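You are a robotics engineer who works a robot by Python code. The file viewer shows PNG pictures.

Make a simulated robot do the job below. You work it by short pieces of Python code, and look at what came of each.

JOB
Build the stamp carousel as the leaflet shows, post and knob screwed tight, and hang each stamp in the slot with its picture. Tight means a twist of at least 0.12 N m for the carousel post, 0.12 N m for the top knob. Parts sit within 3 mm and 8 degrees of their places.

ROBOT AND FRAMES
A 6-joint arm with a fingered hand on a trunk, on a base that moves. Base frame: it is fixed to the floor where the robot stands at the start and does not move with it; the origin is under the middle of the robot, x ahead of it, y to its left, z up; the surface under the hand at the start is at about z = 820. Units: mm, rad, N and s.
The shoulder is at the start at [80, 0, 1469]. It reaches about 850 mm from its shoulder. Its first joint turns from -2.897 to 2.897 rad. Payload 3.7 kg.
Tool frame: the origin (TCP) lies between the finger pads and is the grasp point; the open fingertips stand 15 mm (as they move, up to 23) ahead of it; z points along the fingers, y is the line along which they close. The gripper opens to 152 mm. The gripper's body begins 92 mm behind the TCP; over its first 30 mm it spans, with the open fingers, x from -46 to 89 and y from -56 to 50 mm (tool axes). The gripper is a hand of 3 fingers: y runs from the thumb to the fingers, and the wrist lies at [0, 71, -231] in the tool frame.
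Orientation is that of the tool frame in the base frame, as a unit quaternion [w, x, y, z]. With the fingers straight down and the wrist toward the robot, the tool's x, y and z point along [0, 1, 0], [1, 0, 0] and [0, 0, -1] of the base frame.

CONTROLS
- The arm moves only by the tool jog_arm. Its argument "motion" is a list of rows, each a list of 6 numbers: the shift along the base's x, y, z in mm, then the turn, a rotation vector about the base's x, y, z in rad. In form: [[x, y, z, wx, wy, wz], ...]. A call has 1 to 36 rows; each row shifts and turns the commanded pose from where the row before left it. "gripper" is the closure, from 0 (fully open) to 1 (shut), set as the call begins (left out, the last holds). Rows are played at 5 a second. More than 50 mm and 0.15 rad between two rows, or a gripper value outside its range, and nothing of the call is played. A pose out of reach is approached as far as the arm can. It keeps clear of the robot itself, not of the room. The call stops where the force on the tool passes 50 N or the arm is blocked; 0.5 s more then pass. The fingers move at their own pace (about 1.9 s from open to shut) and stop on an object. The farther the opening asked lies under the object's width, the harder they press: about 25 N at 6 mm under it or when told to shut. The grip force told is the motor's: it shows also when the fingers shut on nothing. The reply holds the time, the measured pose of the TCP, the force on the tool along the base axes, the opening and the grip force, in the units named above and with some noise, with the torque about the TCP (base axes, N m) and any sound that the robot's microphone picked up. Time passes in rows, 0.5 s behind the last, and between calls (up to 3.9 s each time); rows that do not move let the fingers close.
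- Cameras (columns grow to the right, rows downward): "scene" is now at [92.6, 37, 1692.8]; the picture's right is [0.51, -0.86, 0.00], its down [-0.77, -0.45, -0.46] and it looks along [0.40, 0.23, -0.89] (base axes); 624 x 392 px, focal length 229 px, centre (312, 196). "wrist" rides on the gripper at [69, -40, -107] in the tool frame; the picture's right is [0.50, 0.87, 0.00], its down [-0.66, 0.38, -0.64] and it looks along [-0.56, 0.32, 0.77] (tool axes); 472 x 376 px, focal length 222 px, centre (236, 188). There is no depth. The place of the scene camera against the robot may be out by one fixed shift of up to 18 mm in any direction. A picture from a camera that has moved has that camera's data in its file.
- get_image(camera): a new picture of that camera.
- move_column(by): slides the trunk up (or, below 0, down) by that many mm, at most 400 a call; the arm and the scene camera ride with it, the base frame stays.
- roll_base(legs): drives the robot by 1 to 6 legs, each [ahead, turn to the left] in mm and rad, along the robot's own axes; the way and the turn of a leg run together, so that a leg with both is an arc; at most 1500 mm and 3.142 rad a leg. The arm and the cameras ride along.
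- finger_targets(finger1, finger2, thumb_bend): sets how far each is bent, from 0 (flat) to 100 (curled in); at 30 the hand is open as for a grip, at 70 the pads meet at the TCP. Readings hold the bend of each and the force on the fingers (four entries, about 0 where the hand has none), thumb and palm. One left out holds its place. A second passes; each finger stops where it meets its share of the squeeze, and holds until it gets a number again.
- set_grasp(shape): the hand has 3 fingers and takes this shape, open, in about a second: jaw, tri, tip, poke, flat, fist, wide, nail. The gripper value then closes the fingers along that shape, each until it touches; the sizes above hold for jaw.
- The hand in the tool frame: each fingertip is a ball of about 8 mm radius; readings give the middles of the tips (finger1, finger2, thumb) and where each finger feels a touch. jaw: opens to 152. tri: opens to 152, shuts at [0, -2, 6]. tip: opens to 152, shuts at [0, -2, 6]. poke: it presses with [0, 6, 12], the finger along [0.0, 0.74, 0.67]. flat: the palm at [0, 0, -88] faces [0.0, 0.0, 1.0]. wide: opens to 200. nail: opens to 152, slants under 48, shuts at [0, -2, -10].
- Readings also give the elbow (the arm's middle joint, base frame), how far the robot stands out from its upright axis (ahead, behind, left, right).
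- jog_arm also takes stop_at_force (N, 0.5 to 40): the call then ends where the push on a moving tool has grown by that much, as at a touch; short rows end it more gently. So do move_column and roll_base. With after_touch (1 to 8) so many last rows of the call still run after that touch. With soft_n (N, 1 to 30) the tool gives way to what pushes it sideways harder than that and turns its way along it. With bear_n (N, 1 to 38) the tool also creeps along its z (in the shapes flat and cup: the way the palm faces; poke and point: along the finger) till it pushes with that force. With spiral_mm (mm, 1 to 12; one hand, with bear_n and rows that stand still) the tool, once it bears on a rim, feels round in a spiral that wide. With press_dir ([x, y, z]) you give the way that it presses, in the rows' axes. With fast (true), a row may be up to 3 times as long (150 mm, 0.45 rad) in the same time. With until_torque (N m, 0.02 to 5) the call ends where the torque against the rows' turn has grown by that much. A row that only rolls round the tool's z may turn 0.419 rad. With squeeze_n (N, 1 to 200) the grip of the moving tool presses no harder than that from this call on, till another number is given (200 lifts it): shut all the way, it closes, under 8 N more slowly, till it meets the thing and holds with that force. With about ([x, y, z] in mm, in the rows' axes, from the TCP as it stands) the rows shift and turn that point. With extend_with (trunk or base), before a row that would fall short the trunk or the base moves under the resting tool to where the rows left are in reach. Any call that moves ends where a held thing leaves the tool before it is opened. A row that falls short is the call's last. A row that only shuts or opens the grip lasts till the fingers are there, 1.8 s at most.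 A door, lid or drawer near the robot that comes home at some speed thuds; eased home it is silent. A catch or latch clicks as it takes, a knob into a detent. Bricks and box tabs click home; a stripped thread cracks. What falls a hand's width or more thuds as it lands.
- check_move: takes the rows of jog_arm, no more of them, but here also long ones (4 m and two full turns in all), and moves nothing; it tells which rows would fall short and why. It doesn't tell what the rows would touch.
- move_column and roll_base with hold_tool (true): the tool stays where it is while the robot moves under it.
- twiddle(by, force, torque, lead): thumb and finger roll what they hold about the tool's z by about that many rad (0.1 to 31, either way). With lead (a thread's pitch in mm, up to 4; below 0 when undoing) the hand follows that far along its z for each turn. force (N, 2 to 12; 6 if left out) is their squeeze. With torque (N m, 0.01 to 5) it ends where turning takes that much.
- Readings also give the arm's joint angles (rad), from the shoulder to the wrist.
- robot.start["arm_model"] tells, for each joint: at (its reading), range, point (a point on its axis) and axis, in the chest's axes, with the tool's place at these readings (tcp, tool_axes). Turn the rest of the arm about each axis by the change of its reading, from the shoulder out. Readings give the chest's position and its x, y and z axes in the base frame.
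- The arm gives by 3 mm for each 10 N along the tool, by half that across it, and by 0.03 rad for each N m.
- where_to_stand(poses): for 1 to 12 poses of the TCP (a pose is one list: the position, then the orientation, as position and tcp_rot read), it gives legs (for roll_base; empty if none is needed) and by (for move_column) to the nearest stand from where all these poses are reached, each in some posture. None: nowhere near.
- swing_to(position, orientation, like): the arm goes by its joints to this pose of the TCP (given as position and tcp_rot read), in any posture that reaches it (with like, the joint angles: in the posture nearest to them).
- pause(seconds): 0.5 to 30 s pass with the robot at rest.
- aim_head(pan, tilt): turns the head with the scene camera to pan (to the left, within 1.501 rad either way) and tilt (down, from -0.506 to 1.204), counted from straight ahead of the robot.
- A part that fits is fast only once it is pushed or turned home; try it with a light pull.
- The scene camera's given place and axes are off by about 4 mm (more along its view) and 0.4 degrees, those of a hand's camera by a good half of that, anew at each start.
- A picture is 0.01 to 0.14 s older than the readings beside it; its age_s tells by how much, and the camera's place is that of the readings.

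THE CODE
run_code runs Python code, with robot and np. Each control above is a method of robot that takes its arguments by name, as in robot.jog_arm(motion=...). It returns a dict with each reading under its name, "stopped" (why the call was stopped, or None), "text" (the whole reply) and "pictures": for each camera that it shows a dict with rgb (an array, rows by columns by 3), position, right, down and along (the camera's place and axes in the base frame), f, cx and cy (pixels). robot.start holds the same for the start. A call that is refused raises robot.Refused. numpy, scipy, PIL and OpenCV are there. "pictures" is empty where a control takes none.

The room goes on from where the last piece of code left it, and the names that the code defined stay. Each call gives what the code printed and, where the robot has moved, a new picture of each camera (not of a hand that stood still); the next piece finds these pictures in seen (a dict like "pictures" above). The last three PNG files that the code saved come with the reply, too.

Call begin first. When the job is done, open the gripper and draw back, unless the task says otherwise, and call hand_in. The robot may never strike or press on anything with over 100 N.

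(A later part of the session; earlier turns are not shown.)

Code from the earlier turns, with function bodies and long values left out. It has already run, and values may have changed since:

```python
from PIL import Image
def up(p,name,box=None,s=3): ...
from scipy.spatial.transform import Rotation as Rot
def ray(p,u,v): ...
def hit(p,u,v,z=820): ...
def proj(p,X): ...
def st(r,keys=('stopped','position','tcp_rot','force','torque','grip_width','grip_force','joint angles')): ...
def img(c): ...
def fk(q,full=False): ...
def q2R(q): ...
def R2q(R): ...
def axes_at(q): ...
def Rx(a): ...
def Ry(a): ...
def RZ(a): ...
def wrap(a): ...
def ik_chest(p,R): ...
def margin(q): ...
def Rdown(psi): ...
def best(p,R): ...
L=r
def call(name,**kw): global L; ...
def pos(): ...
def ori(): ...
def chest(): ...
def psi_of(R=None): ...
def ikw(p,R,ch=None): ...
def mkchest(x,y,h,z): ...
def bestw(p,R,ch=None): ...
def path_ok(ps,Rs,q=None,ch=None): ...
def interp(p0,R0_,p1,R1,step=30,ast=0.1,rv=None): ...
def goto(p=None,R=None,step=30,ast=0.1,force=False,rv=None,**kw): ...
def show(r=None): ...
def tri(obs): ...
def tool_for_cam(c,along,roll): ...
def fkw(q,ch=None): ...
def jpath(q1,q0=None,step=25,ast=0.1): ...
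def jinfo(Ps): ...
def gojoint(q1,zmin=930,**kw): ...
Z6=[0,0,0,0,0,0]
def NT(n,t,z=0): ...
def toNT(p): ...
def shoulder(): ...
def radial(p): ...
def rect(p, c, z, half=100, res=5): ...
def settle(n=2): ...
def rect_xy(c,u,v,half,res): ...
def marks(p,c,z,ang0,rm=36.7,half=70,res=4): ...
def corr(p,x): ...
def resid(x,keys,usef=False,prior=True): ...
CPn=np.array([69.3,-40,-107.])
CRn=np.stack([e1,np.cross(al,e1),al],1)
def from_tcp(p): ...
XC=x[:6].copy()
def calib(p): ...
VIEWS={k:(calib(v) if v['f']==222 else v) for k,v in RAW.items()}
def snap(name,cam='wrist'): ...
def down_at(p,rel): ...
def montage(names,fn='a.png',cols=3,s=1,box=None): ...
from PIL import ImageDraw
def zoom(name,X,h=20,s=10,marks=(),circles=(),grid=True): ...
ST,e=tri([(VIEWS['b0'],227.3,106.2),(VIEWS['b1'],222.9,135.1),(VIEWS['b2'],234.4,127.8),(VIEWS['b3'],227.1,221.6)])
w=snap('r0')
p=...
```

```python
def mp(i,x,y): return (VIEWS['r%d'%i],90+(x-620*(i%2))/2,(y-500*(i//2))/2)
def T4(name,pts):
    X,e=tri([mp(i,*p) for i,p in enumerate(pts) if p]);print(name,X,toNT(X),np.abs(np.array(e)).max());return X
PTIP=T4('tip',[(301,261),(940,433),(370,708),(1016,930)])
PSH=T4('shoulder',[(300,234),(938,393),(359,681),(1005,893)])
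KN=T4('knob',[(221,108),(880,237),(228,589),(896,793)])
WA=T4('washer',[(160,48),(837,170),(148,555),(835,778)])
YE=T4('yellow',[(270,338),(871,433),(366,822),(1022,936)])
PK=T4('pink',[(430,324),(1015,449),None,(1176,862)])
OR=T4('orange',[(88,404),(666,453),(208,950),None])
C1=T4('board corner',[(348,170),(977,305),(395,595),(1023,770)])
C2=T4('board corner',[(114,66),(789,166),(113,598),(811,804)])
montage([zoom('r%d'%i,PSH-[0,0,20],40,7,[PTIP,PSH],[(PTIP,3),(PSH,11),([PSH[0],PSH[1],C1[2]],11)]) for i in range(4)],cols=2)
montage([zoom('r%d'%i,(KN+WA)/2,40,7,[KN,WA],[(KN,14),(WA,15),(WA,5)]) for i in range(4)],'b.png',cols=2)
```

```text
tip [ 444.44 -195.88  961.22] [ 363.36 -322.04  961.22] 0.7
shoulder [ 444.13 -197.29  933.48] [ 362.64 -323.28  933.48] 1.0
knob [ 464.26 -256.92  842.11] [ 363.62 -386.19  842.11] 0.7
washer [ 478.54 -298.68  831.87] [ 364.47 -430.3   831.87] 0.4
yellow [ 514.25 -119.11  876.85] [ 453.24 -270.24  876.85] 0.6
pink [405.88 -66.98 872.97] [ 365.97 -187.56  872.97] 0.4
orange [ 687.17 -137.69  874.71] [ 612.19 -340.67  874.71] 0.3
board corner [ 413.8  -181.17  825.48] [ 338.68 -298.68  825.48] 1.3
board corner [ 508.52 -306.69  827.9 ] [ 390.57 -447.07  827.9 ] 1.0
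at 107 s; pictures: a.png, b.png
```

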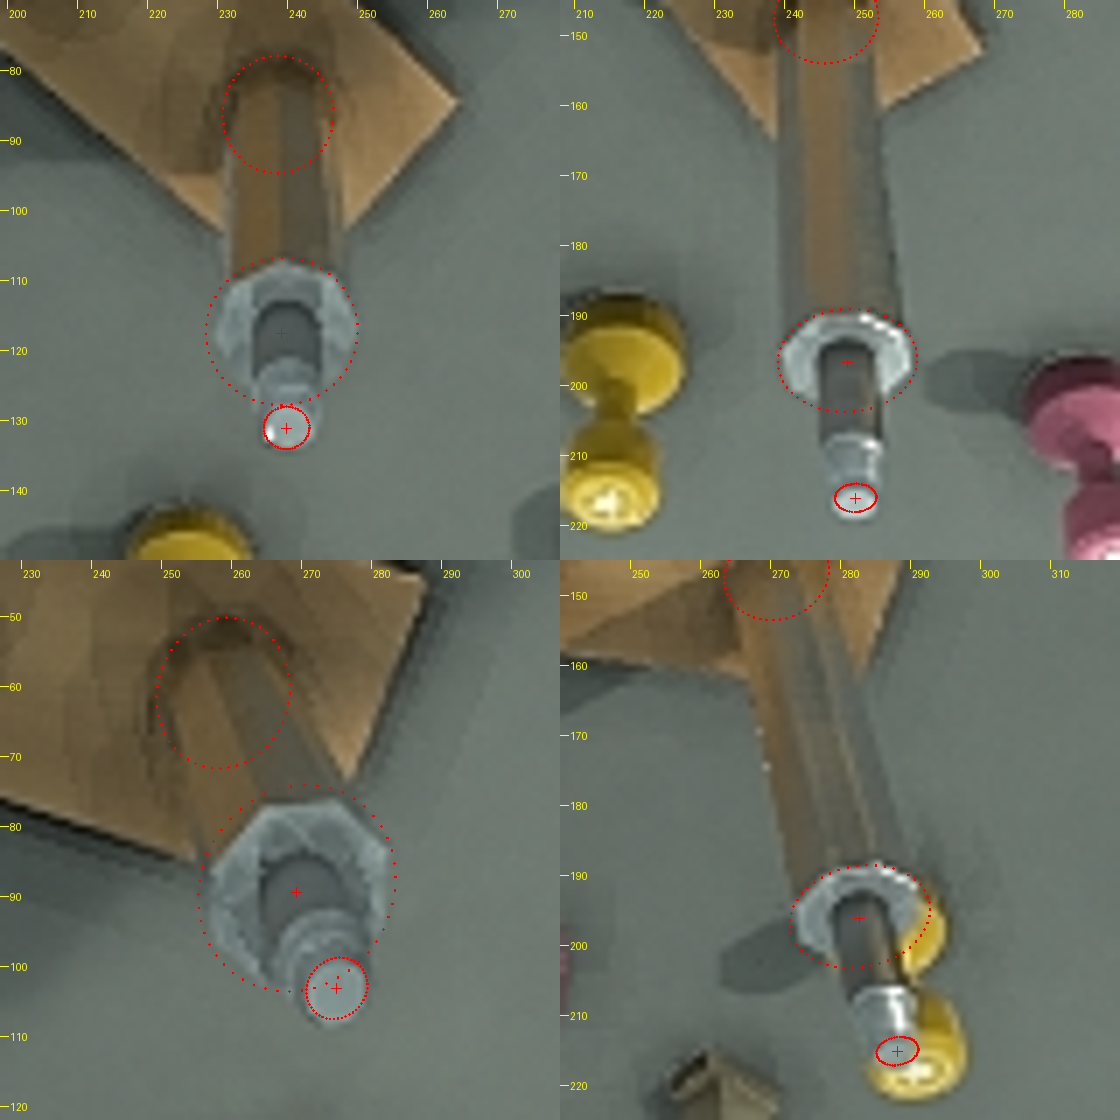

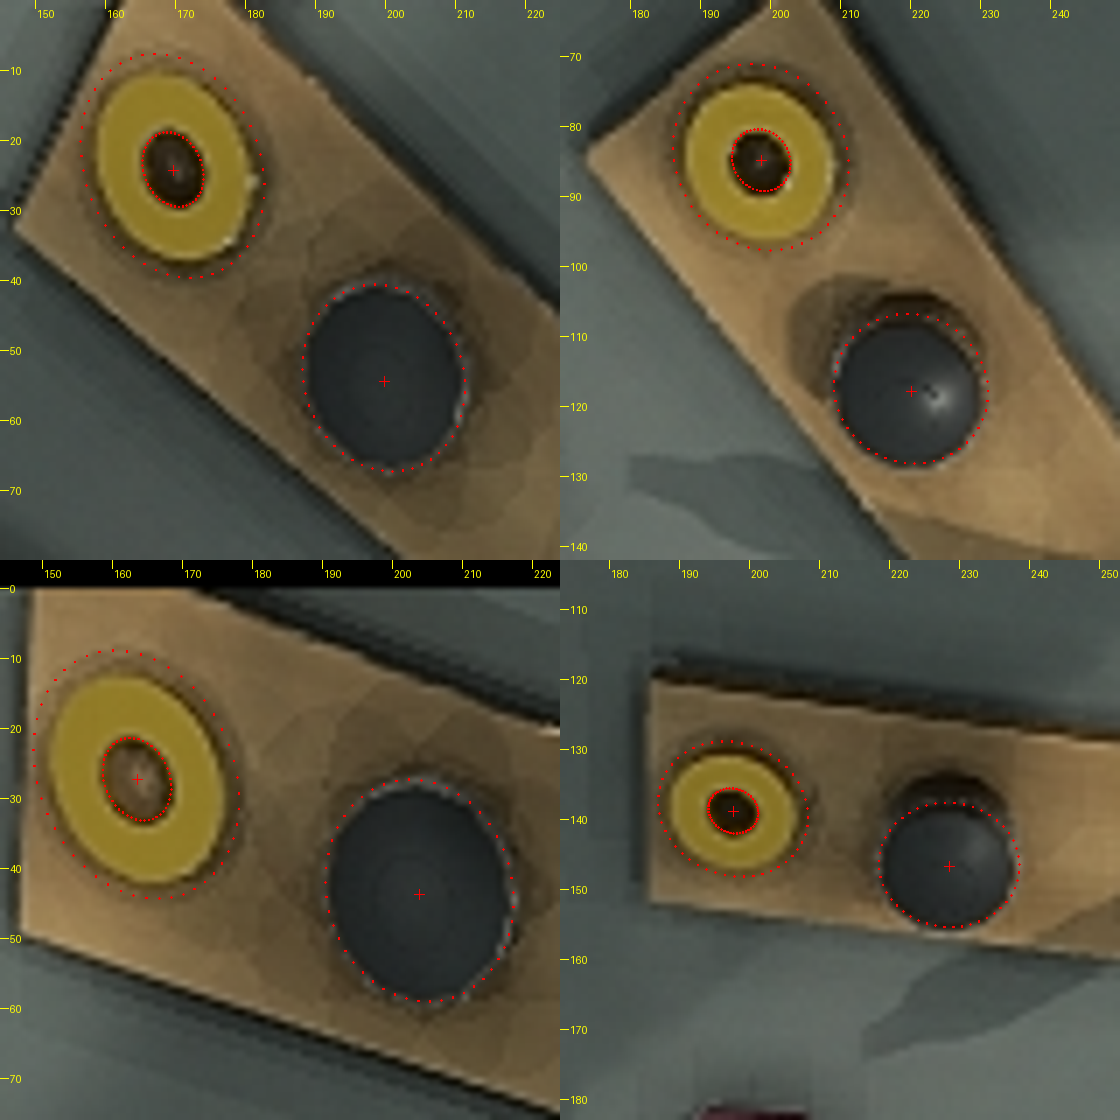

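```python
p=NT(350,-300,1040);goto(p,down_at(p,135))
TIPS={}
for sh in ('tip','nail','tri','jaw'):
    r=call('set_grasp',shape=sh);print(sh,r['grip_width'],r['bend'],r['fingertips'])
    for g in (0.5,0.7,0.8,0.87,0.93):
        r=call('jog_arm',motion=[Z6]*2,gripper=g);print('  ',g,r['grip_width'],r['bend'],r['fingertips']);TIPS[sh,g]=r['fingertips']
        if g==0.87: snap('sh_'+sh)
montage(['sh_tip','sh_nail','sh_tri','sh_jaw'],cols=2,s=2,box=(90,60,390,330))
```

```text
tip 151.4 [30.0, 30.0, 30.0] [[72.1, 42.4, 6.4], [-72.9, 41.6, 7.0], [0.0, -84.3, 6.3]]
   0.5 75.8 [50.0, 50.0, 50.0] [[39.5, 23.3, 6.4], [-40.5, 23.8, 5.2], [-0.5, -45.6, 5.5]]
   0.7 43.5 [59.0, 59.0, 58.0] [[25.8, 13.8, 6.7], [-25.4, 13.3, 5.8], [-0.1, -30.0, 6.4]]
   0.8 29.6 [68.0, 68.0, 63.0] [[12.9, 7.7, 3.1], [-13.0, 7.4, 2.4], [0.3, -17.9, 4.6]]
   0.87 18.1 [67.0, 67.0, 65.0] [[13.5, 7.2, 5.2], [-13.0, 8.3, 4.6], [0.3, -16.9, 5.2]]
   0.93 10.7 [69.0, 69.0, 67.0] [[9.6, 5.3, 5.1], [-10.2, 6.1, 4.6], [1.0, -11.7, 4.7]]
nail 140.6 [31.0, 31.0, 33.0] [[73.0, 41.2, 6.7], [-71.2, 42.0, 6.8], [0.1, -83.3, 6.8]]
   0.5 74.2 [51.0, 51.0, 50.0] [[38.1, 21.5, 5.9], [-38.1, 22.1, 5.9], [0.0, -46.5, 6.1]]
   0.7 46.9 [63.0, 63.0, 49.0] [[27.3, 14.3, -10.1], [-26.2, 14.9, -10.1], [-0.3, -32.0, -8.9]]
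   0.8 28.2 [69.0, 69.0, 54.0] [[19.6, 11.8, -10.0], [-19.4, 11.0, -10.8], [0.6, -23.1, -9.6]]
   0.87 19.0 [71.0, 71.0, 57.0] [[16.6, 8.4, -9.8], [-16.6, 9.0, -10.2], [0.0, -17.9, -10.2]]
   0.93 10.3 [73.0, 73.0, 60.0] [[11.6, 6.1, -10.2], [-10.3, 7.0, -10.0], [0.3, -13.6, -9.9]]
tri 144.1 [31.0, 31.0, 33.0] [[70.6, 40.7, 6.9], [-71.6, 41.7, 7.0], [0.4, -82.7, 7.3]]
   0.5 74.9 [50.0, 51.0, 50.0] [[39.9, 23.4, 5.9], [-38.8, 22.5, 6.5], [0.4, -46.8, 5.5]]
   0.7 44.4 [59.0, 58.0, 58.0] [[26.2, 14.6, 6.2], [-26.2, 15.1, 5.5], [-0.4, -30.2, 5.9]]
   0.8 31.6 [63.0, 62.0, 62.0] [[19.8, 11.0, 5.8], [-19.5, 11.7, 6.3], [-0.2, -24.3, 6.0]]
   0.87 19.8 [66.0, 66.0, 65.0] [[13.7, 8.2, 5.8], [-14.9, 8.9, 4.9], [-0.3, -18.5, 5.2]]
   0.93 10.3 [70.0, 70.0, 67.0] [[9.0, 5.7, 4.6], [-9.2, 4.8, 4.8], [0.0, -12.3, 4.8]]
jaw 142.1 [31.0, 31.0, 32.0] [[72.4, 42.2, 5.9], [-72.8, 40.4, 7.0], [-0.3, -83.4, 6.3]]
   0.5 75.5 [50.0, 50.0, 50.0] [[40.8, 23.2, 6.3], [-40.5, 22.9, 5.5], [-0.2, -45.4, 5.3]]
   0.7 45.6 [58.0, 59.0, 58.0] [[26.0, 14.3, 5.7], [-26.1, 15.4, 6.2], [0.5, -31.5, 6.5]]
   0.8 30.6 [63.0, 63.0, 62.0] [[20.5, 10.8, 7.2], [-19.5, 11.1, 5.7], [0.6, -23.1, 5.7]]
   0.87 17.9 [67.0, 67.0, 65.0] [[13.3, 8.2, 5.2], [-12.4, 8.4, 5.1], [-0.2, -16.0, 6.2]]
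   0.93 10.3 [69.0, 70.0, 67.0] [[10.1, 6.5, 4.8], [-8.7, 4.9, 4.7], [-0.5, -11.8, 4.5]]
at 142 s; pictures: scene, wrist, a.png
```

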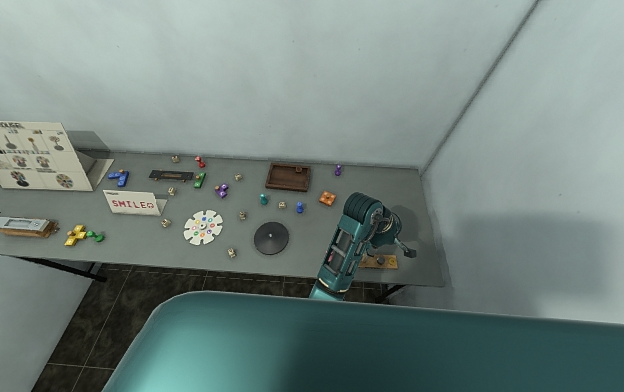

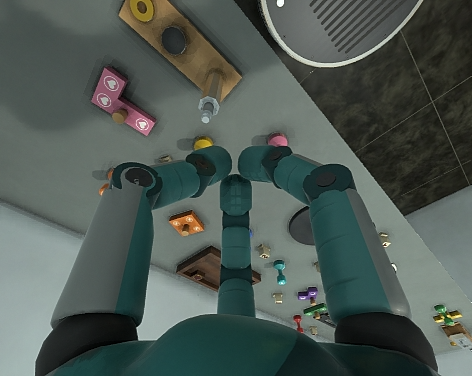

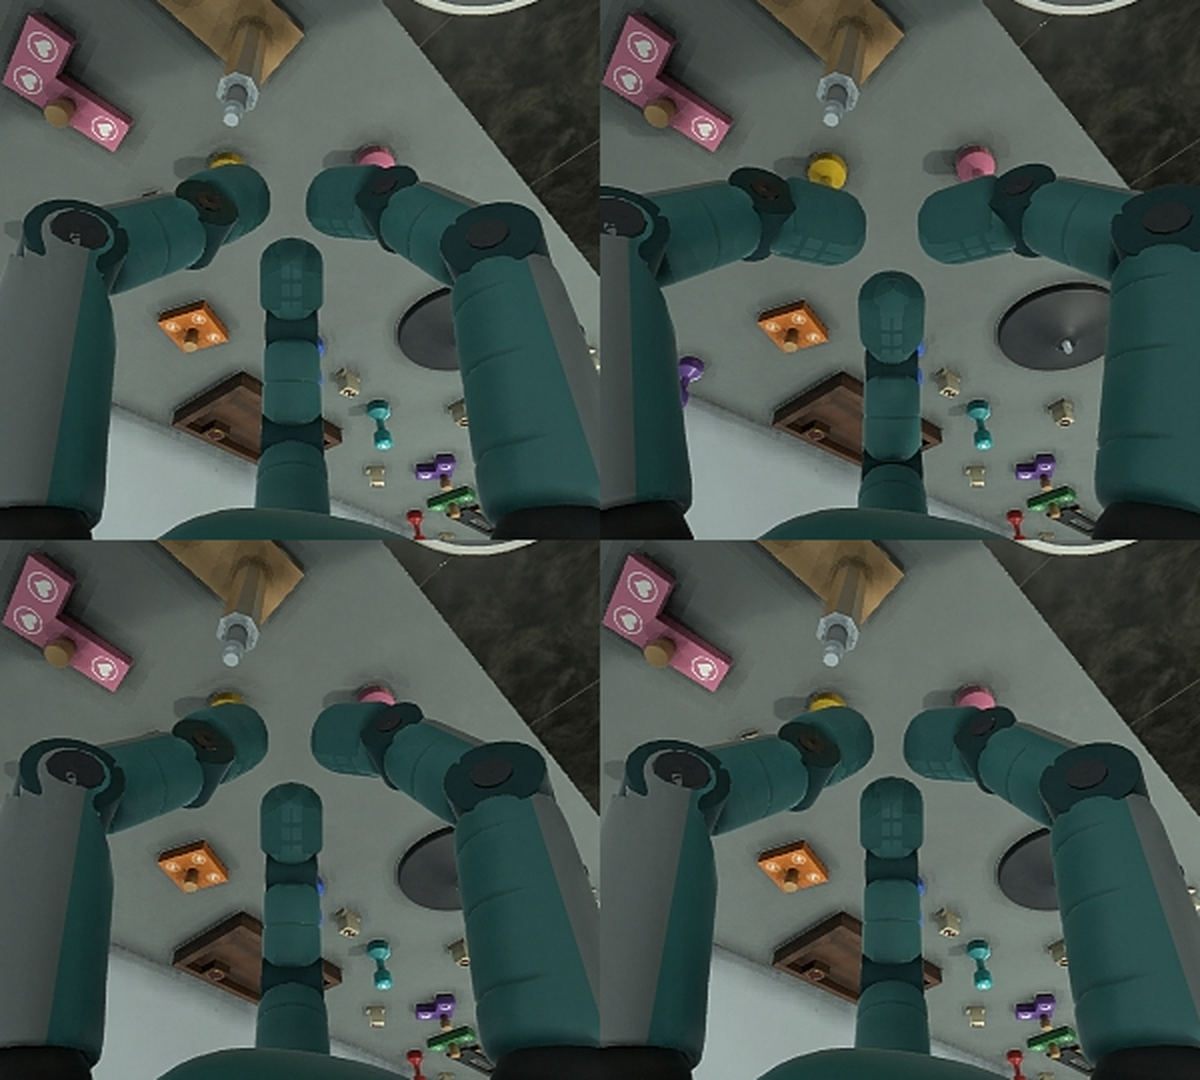

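```python
CMD={'p':pos(),'R':ori(),'n':1}
def resync(): CMD.update(p=pos(),R=ori(),n=1)
def blend():
    CMD['n']+=1;k=max(1/CMD['n'],0.2)
    CMD['p']=CMD['p']+k*(pos()-CMD['p']);CMD['R']=Rot.from_rotvec(k*Rot.from_matrix(ori()@CMD['R'].T).as_rotvec()).as_matrix()@CMD['R']
def call(name,free=True,**kw):
    global L
    r=getattr(robot,name)(**kw)
    if 'position' in r: L=r
    if name=='jog_arm':
        special=any(k in kw for k in('bear_n','soft_n','spiral_mm','extend_with','about'))
        if r['stopped'] or special: resync()
        else:
            M=np.array(kw['motion'],float)
            for m in M: CMD['p']=CMD['p']+m[:3];CMD['R']=Rot.from_rotvec(m[3:]).as_matrix()@CMD['R']
            if np.linalg.norm(CMD['p']-pos())>7: print('resync',CMD['p']-pos());resync()
            elif free and np.abs(M).max()>0 and np.linalg.norm(r['force'])<3: blend()
    elif name in('roll_base','move_column','swing_to','twiddle'): resync()
    return r
def goto(p=None,R=None,step=30,ast=0.1,force=False,rv=None,tail=0,**kw):
    p=CMD['p'] if p is None else np.array(p,float);R=CMD['R'] if R is None else R
    ps,Rs,rows=interp(CMD['p'],CMD['R'],p,R,step,ast,rv)
    mm,jump,q=path_ok(ps,Rs)
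    if (mm<-0.005 or jump>0.7) and not force: raise Exception(f'path bad margin {mm:.2f} jump {jump:.2f} q {q}')
    rows=rows+[Z6]*tail
    for i in range(0,len(rows),36):
        r=call('jog_arm',motion=rows[i:i+36],**kw)
        if r['stopped']: print('STOPPED',r['stopped']);break
    return r
def move(d,**kw): return goto(CMD['p']+np.array(d,float),**kw)
def gval(wd): return 1-wd/152
call('set_grasp',shape='tip')
call('move_column',by=L['trunk travel left (down, up)'][1]-1);print(L['chest position'],L['trunk travel left (down, up)'])
POST=np.array([444.3,-196.7,933.5])
p=np.r_[POST[:2],1000];Rp=down_at(p,135)
goto(p,Rp,gripper=gval(60),tail=3);show();snap('p0')
goto(np.r_[POST[:2],950],tail=2,step=15);show();snap('p1')
montage([zoom(n,POST,50,6,[np.r_[POST[:2],961.2],POST],[(POST,10.8),([POST[0],POST[1],827],10.8)]) for n in('p0','p1')],cols=2)
```

```text
[52.5, -168.5, 1478.7] [-839.0, 1.0]
t 145.4 stop None p [447.3, -197.7, 999.0] psi 121.1 z [ 0.  0. -1.] F [0.2, 0.0, 1.2] T [0.0, 0.0, 0.01] w 72.1 gf 2.4 q [2.0, 0.281, 0.0, 1.688, -0.531, -1.504, -2.325]
   {'mean force': [0.32, 0.17, -0.45], "joints allow a turn about the tool's z of": [0.873, -0.524]}
t 146.9 stop None p [445.5, -197.3, 951.8] psi 121.1 z [ 0.  0. -1.] F [-0.2, 0.7, -0.1] T [-0.01, 0.0, 0.02] w 59.5 gf 0.0 q [1.997, 0.25, 0.0, 1.553, -0.543, -1.361, -2.236]
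   {'mean force': [0.18, 0.09, -0.93], "joints allow a turn about the tool's z of": [1.222, -0.524]}
at 147 s; pictures: scene, wrist, a.png
```

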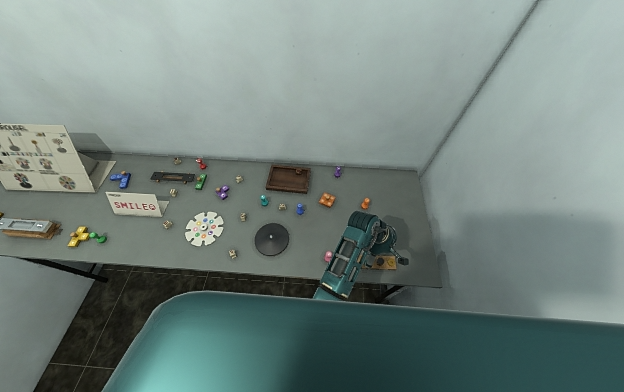

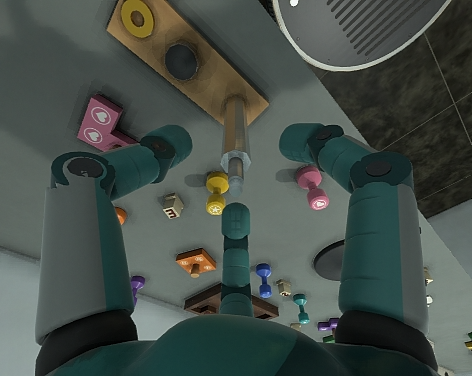

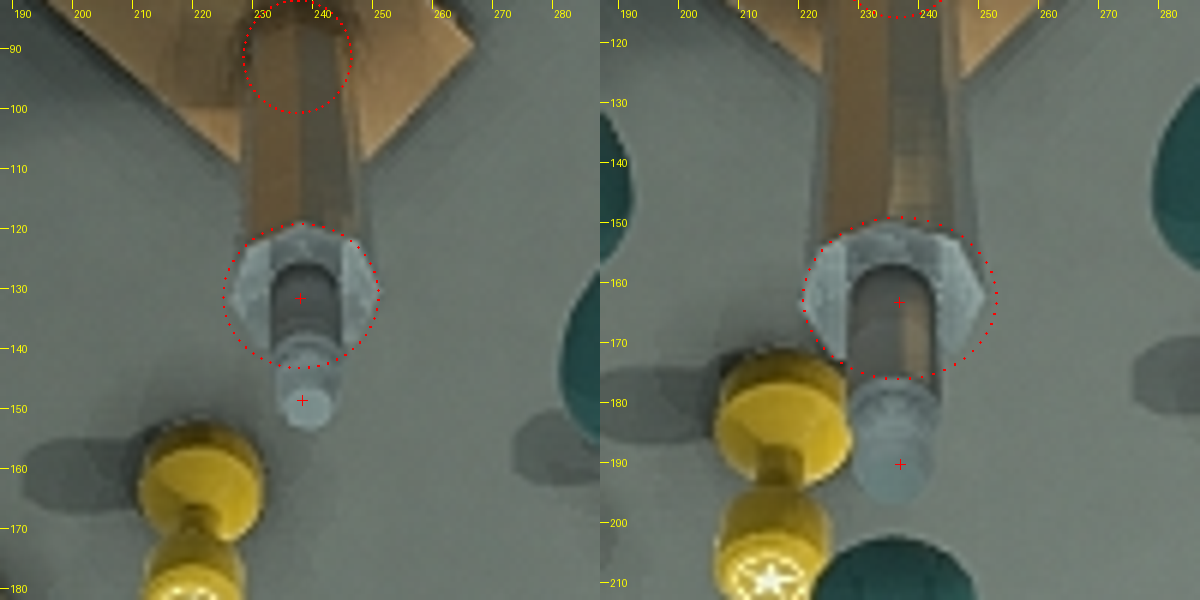

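```python
TC=corr(dict(position=CPn,right=CRn[:,0],down=CRn[:,1],along=CRn[:,2],f=222.,cx=236.,cy=188.),XC);print(TC['position'])
def intool(u,v,z): return hit(TC,u,v,z)
def tv(name): d=dict(TC);d['rgb']=VIEWS[name]['rgb'];return d
print(intool(235.6,191.5,950.5-961.8),intool(235.6,162.8,950.5-933.5))
X,e=tri([(VIEWS['p0'],238.8,150.0),(VIEWS['p1'],235.6,191.5),mp(0,301,261),mp(1,940,433),mp(2,370,708),mp(3,1016,930)]);print(X,np.array(e).T)
goto(np.r_[X[:2],903],tail=3,step=12,gripper=gval(44),stop_at_force=5);show();snap('p2')
zt=CMD['p'][2]
montage([zoom(tv('p2'),[0,0,zt-940],70,7,[[0,0,zt-X[2]],[0,0,zt-933.5]],[([0,0,zt-933.5],10.8),([0,0,zt-827],10.8),([0,0,zt-X[2]],3)])],cols=1)
```

```text
[  72.36  -40.81 -107.11]
[  0.27   0.25 -11.3 ] [ 0.91 -0.21 17.  ]
[ 444.62 -195.94  961.26] [[-0.3  1.6 -0.8  0.  -0.1  0.1]
 [-0.3 -0.   0.7 -0.3 -0.6  0.3]]
t 149.6 stop None p [443.9, -195.3, 901.7] psi 121.1 z [ 0.  0. -1.] F [0.3, 0.6, 0.5] T [0.0, -0.01, 0.02] w 43.9 gf 0.0 q [1.995, 0.25, 0.0, 1.367, -0.572, -1.204, -2.131]
   {'mean force': [-0.04, 0.12, -0.33], "joints allow a turn about the tool's z of": [3.665, -0.698]}
at 150 s; pictures: scene, wrist, a.png
```

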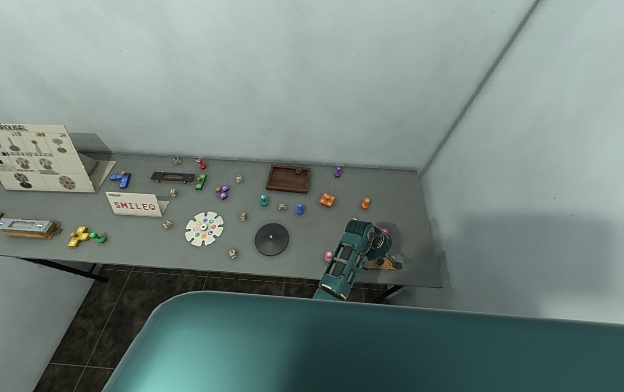

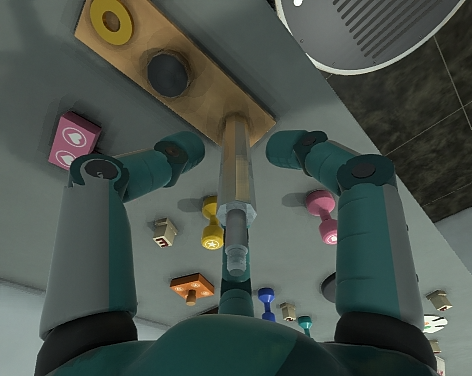

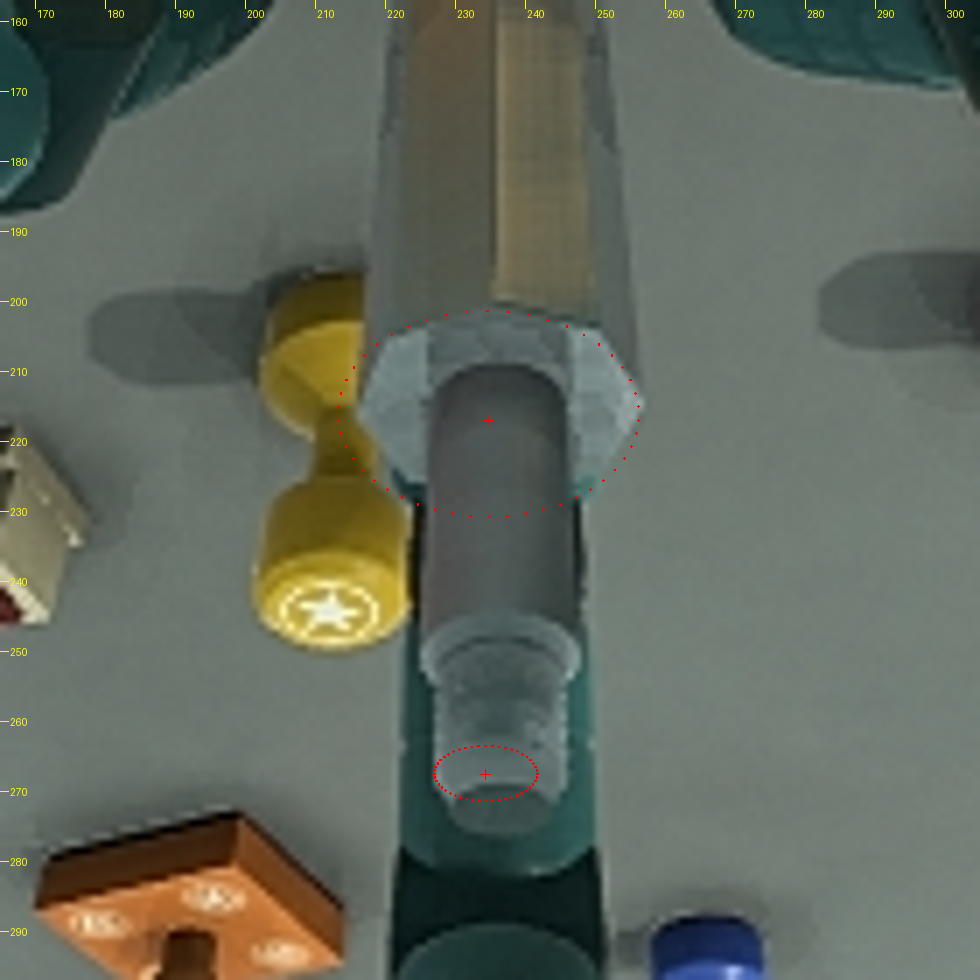

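```python
r=call('jog_arm',motion=[Z6]*4,gripper=1.0,squeeze_n=15);show();print(r['text'])
snap('p3')
montage(['p2','p3'],cols=2,s=4,box=(160,90,320,290))
```

```text
t 151.8 stop None p [443.8, -195.3, 901.4] psi 121.1 z [ 0.  0. -1.] F [-0.8, 0.7, -0.3] T [-0.01, 0.0, -0.04] w 15.7 gf 15.0 q [1.995, 0.25, 0.0, 1.365, -0.572, -1.204, -2.131]
   {'mean force': [-0.19, 0.09, -0.03], 'touch': [[8.8, 6.0, 5.9], [-9.9, 6.2, 5.1], [-0.4, -8.7, 6.5]], "joints allow a turn about the tool's z of": [3.665, -0.698]}
time_s: 151.8
position: [443.8, -195.3, 901.4]
tcp_rot: [0.001, -0.268, 0.964, 0.002]
force: [-0.8, 0.7, -0.3]
mean force: [-0.19, 0.09, -0.03]
torque: [-0.01, 0.0, -0.04]
grip_width: 15.7
grip_force: 15.0
shape: tip
bend: [66.0, 66.0, 66.0]
finger forces: [13.0, 13.2, 0.1, 0.0, 12.8, 0.0]
fingertips: [[14.2, 8.0, 5.8], [-13.7, 7.9, 6.3], [0.4, -13.6, 6.0]]
touch: [[8.8, 6.0, 5.9], [-9.9, 6.2, 5.1], [-0.4, -8.7, 6.5]]
joint angles: [1.995, 0.25, 0.0, 1.365, -0.572, -1.204, -2.131]
elbow: [143.4, -107.9, 1155.0]
joints allow a turn about the tool's z of: [3.665, -0.698]
trunk travel left (down, up): [-839.0, 1.0]
robot x, y, heading: [54.6, -168.5, 1.88]
stands out: [268.0, 268.0, 304.0, 418.0]
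chest position: [52.9, -168.4, 1478.6]
chest axes: [[-0.3046, 0.9525, 0.0001], [-0.9525, -0.3046, 0.0002], [0.0002, 0.0, 1.0]]
head pan, tilt: [-1.499, 1.002]
at 152 s; pictures: scene, wrist, a.png
```

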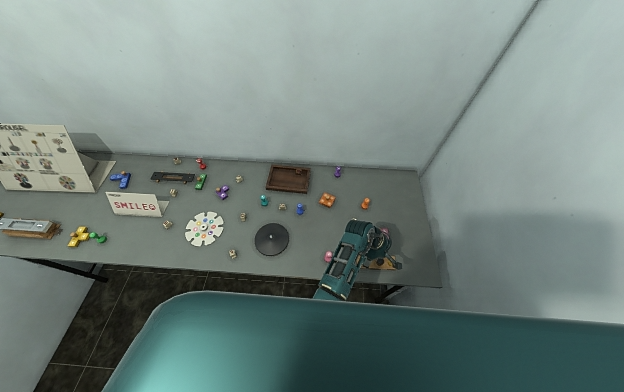

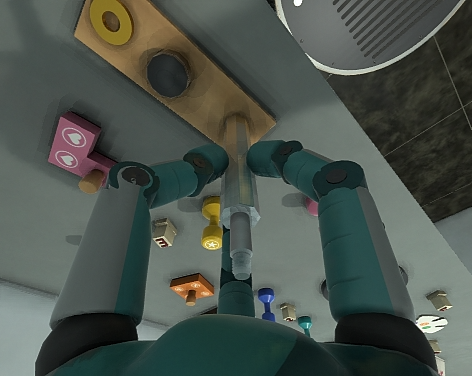

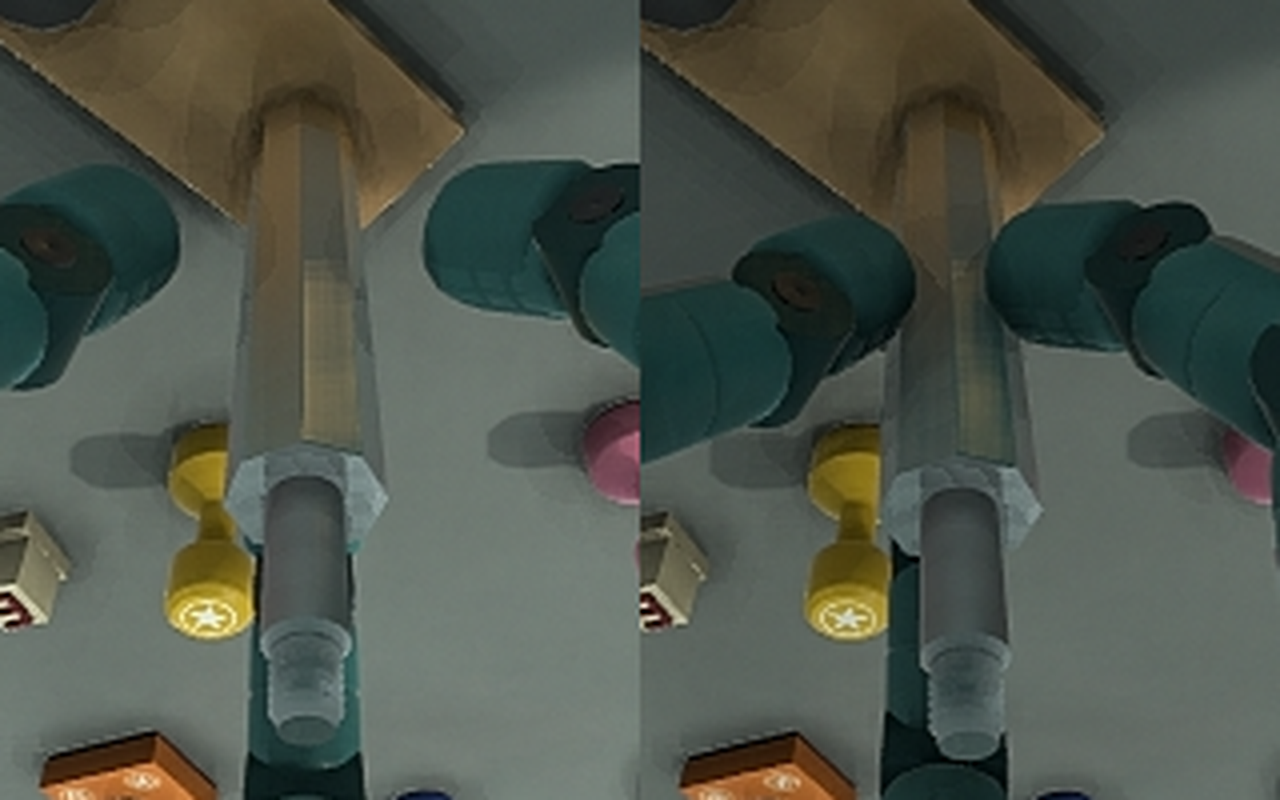

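```python
a0=intool(236.5,214.8,-32);a1=intool(240.4,217.5,-32);b0=intool(236.3,272.6,-59.8);b1=intool(242,276,-59.8)
print(a0,a1,b0,b1)
d=((a1-a0)*69/107+(b1-b0)*69/135)/2;print('grip centre minus post (tool)',d,' centre in cam-tool frame',(a0+b0)/2+d)
call('jog_arm',motion=[Z6]*3,gripper=gval(30));snap('p4')
move(-CMD['R']@d,tail=2);snap('p5')
r=call('jog_arm',motion=[Z6]*4,gripper=1.0,squeeze_n=15);show();snap('p6')
montage(['p4','p5','p6'],cols=3,s=5,box=(190,100,290,290))
```

```text
[  2.93  -0.7  -32.  ] [  2.21   1.95 -32.  ] [ -1.13   1.54 -59.8 ] [ -2.29   4.95 -59.8 ]
grip centre minus post (tool) [-0.53  1.73  0.  ]  centre in cam-tool frame [  0.37   2.15 -45.9 ]
t 155.5 stop None p [443.7, -198.8, 901.5] psi 121.1 z [-0.  0. -1.] F [-0.2, 0.6, 0.1] T [0.01, 0.0, 0.04] w 18.0 gf 10.7 q [2.0, 0.25, 0.0, 1.367, -0.571, -1.201, -2.135]
   {'mean force': [0.13, -0.08, 0.22], 'touch': [[9.9, 5.6, 4.7], [-9.0, 5.3, 6.0], [-0.3, -8.8, 5.7]], "joints allow a turn about the tool's z of": [2.793, -0.698]}
at 156 s; pictures: scene, wrist, a.png
```

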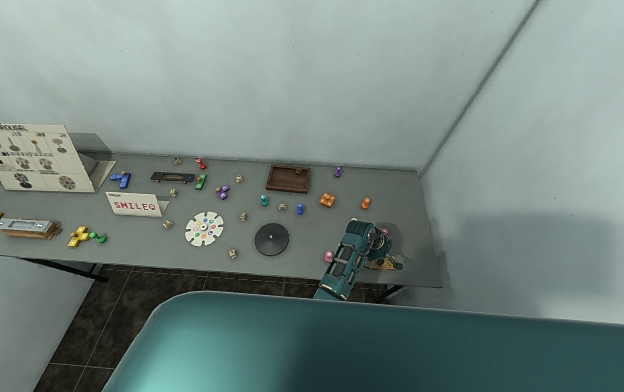

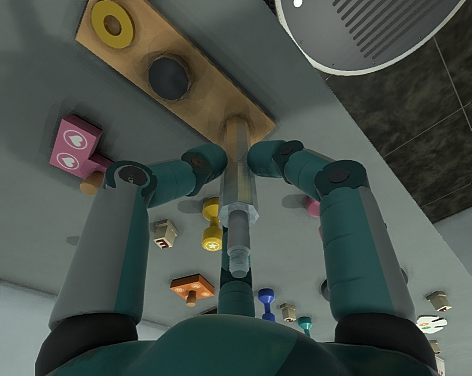

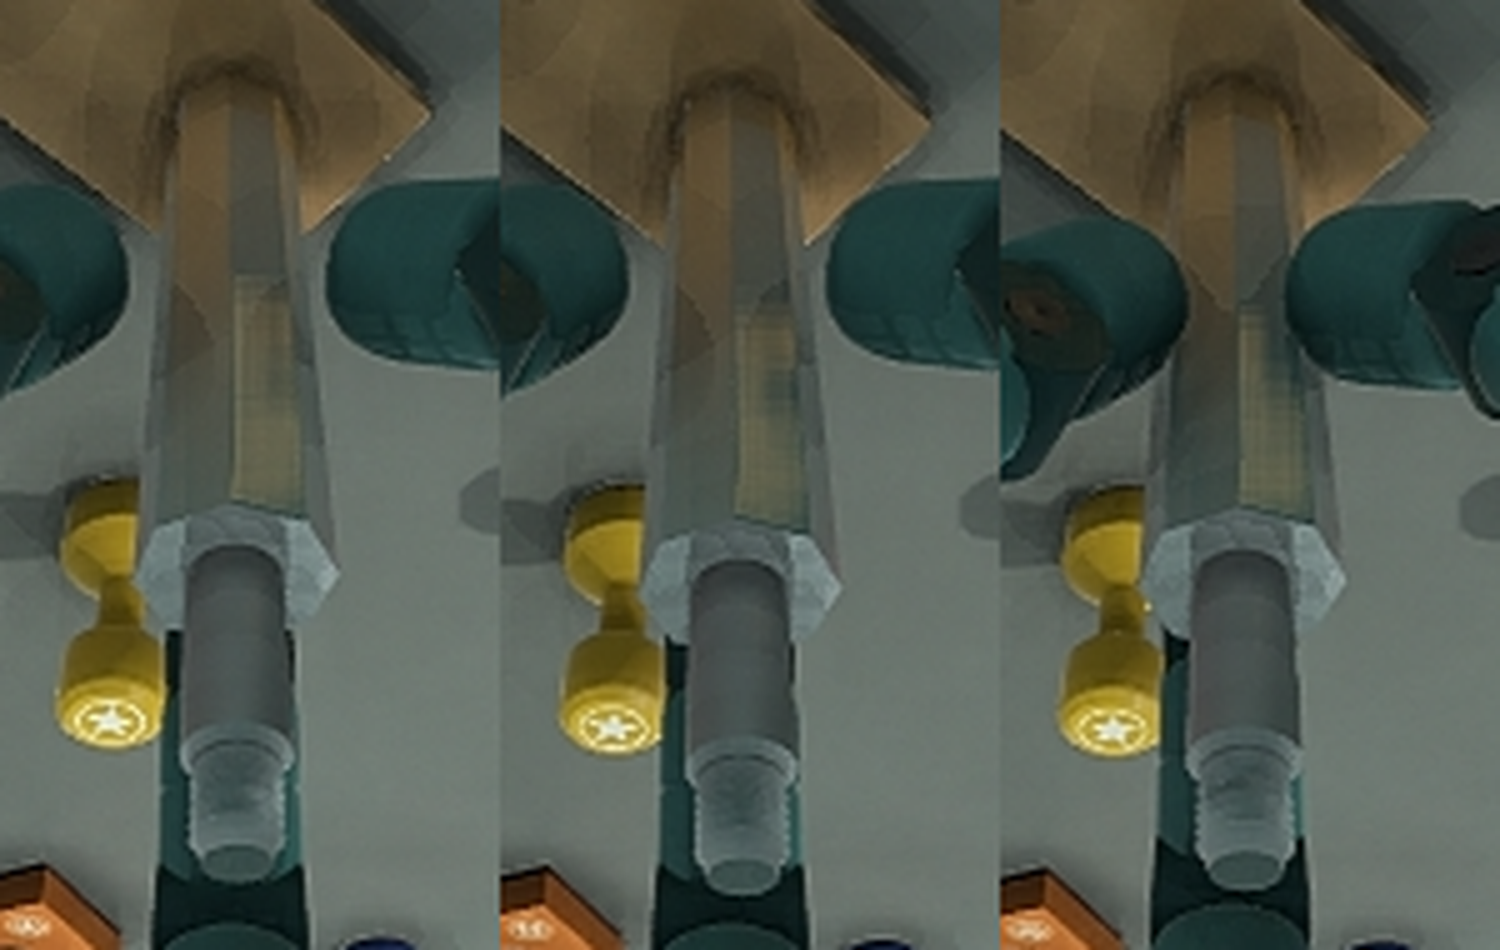

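```python
r=call('jog_arm',motion=[Z6]*3,gripper=1.0,squeeze_n=20);show()
move([0,0,10],step=2.5,tail=3);show();snap('p7')
move([0,0,20],step=5,tail=3);show();snap('p8')
montage(['p6','p7','p8'],cols=3,s=5,box=(190,80,290,290))
```

```text
t 156.2 stop None p [443.9, -198.8, 901.7] psi 121.1 z [ 0.  0. -1.] F [0.0, -1.0, -0.3] T [-0.02, -0.03, 0.0] w 18.0 gf 13.9 q [2.0, 0.25, 0.0, 1.367, -0.571, -1.201, -2.135]
   {'mean force': [0.15, 0.07, 0.1], 'touch': [[10.1, 6.3, 4.9], [-9.1, 4.4, 6.0], [-0.4, -9.0, 5.5]], "joints allow a turn about the tool's z of": [2.793, -0.698]}
t 157.7 stop None p [445.3, -197.7, 912.6] psi 121.1 z [ 0.  0. -1.] F [0.7, 0.0, -0.8] T [-0.01, 0.01, 0.03] w 18.0 gf 19.7 q [2.0, 0.25, 0.0, 1.407, -0.564, -1.234, -2.157]
   {'mean force': [-0.56, -0.04, -0.87], 'touch': [[9.8, 6.5, 5.0], [-8.7, 5.3, 6.3], [-0.1, -9.0, 4.7]], "joints allow a turn about the tool's z of": [3.665, -0.698]}
t 159.6 stop None p [445.4, -197.5, 933.1] psi 121.1 z [ 0.  0. -1.] F [-0.9, 0.7, -1.0] T [-0.04, 0.01, 0.0] w 18.0 gf 20.5 q [1.998, 0.25, 0.0, 1.48, -0.552, -1.299, -2.199]
   {'mean force': [0.08, -0.06, -0.84], 'touch': [[9.9, 6.0, 4.6], [-9.2, 5.2, 6.0], [0.4, -9.6, 4.8]], "joints allow a turn about the tool's z of": [1.396, -0.524]}
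at 160 s; pictures: scene, wrist, a.png
```

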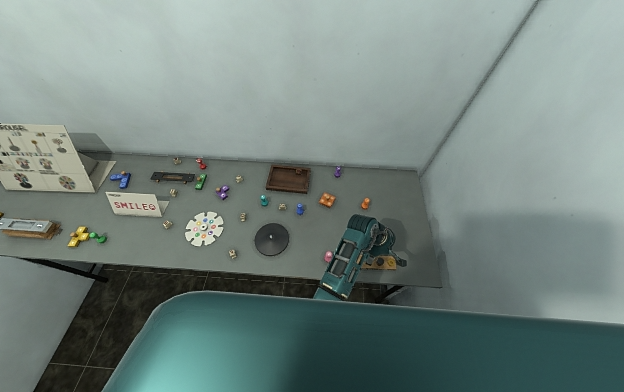

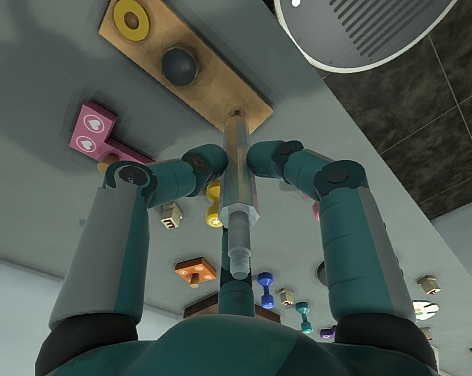

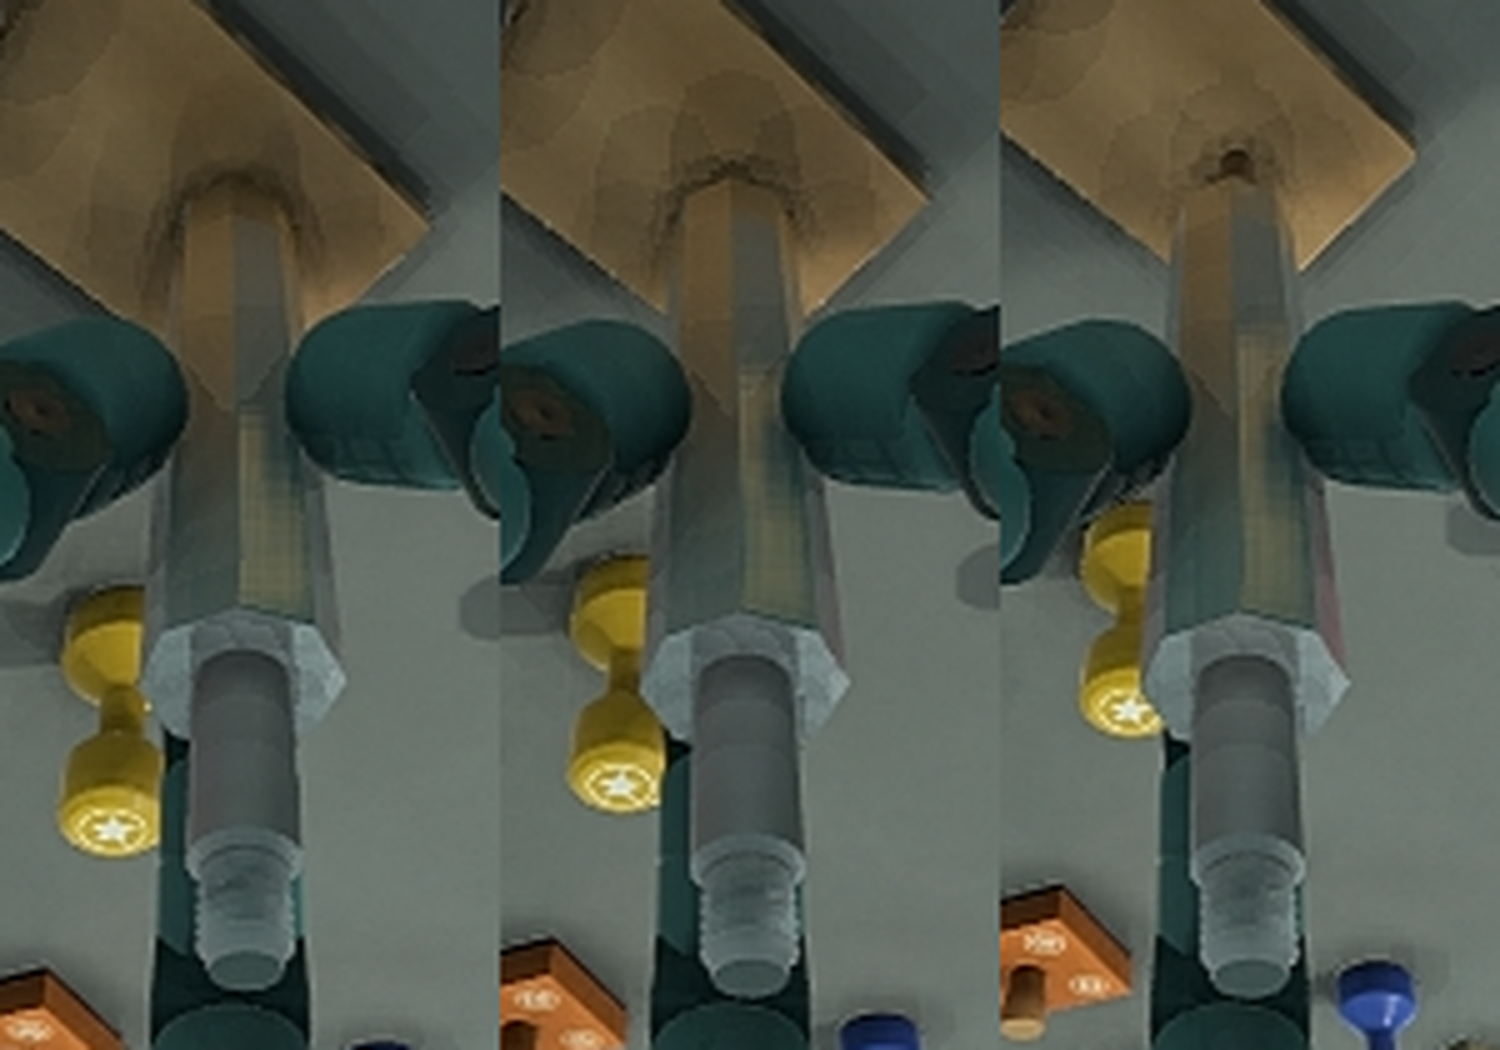

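```python
PB_near=intool(236.4,116,75.1);hd=np.array([-np.sqrt(.75),.5,0]);PB=PB_near+hd*10.2;print('post bottom in tool',PB)
move([0,0,60])
Rb=down_at(ST,160)
p=np.r_[ST[:2],990];goto(p,Rb);
p=ST+[0,0,28]-Rb@PB;goto(p,step=15,tail=3);show();w=snap('m0')
for z in (915,930,960,990):
    row=''
    for rel in range(0,360,10):
        q,m=bestw(np.r_[ST[:2],z],down_at(ST,rel));row+='#' if m>0.1 else '+' if m>0 else '.'
    print(z,row)
montage([zoom('m0',ST,40,12,[ST],[(ST,3),(ST-[0,0,12],4),(ST-[0,0,12],12)])],cols=1)
```

```text
post bottom in tool [-0.3  1.1 75.1]
t 165.6 stop None p [396.3, 174.9, 953.7] psi -164.0 z [ 0.    0.01 -1.  ] F [-0.2, -0.4, -0.8] T [0.0, 0.02, -0.01] w 17.9 gf 20.7 q [1.189, 0.271, 0.0, 1.532, -0.286, -1.157, -2.7]
   {'mean force': [0.16, -0.07, -1.15], 'touch': [[9.3, 5.8, 5.1], [-8.6, 5.7, 5.8], [-0.6, -9.3, 4.8]], "joints allow a turn about the tool's z of": [1.92, -0.175]}
915 .....#############.#############....
930 ...##############+.+##############..
960 ......++#########+.+#########++.....
990 .......++########+.+########++......
at 166 s; pictures: scene, wrist, a.png
```

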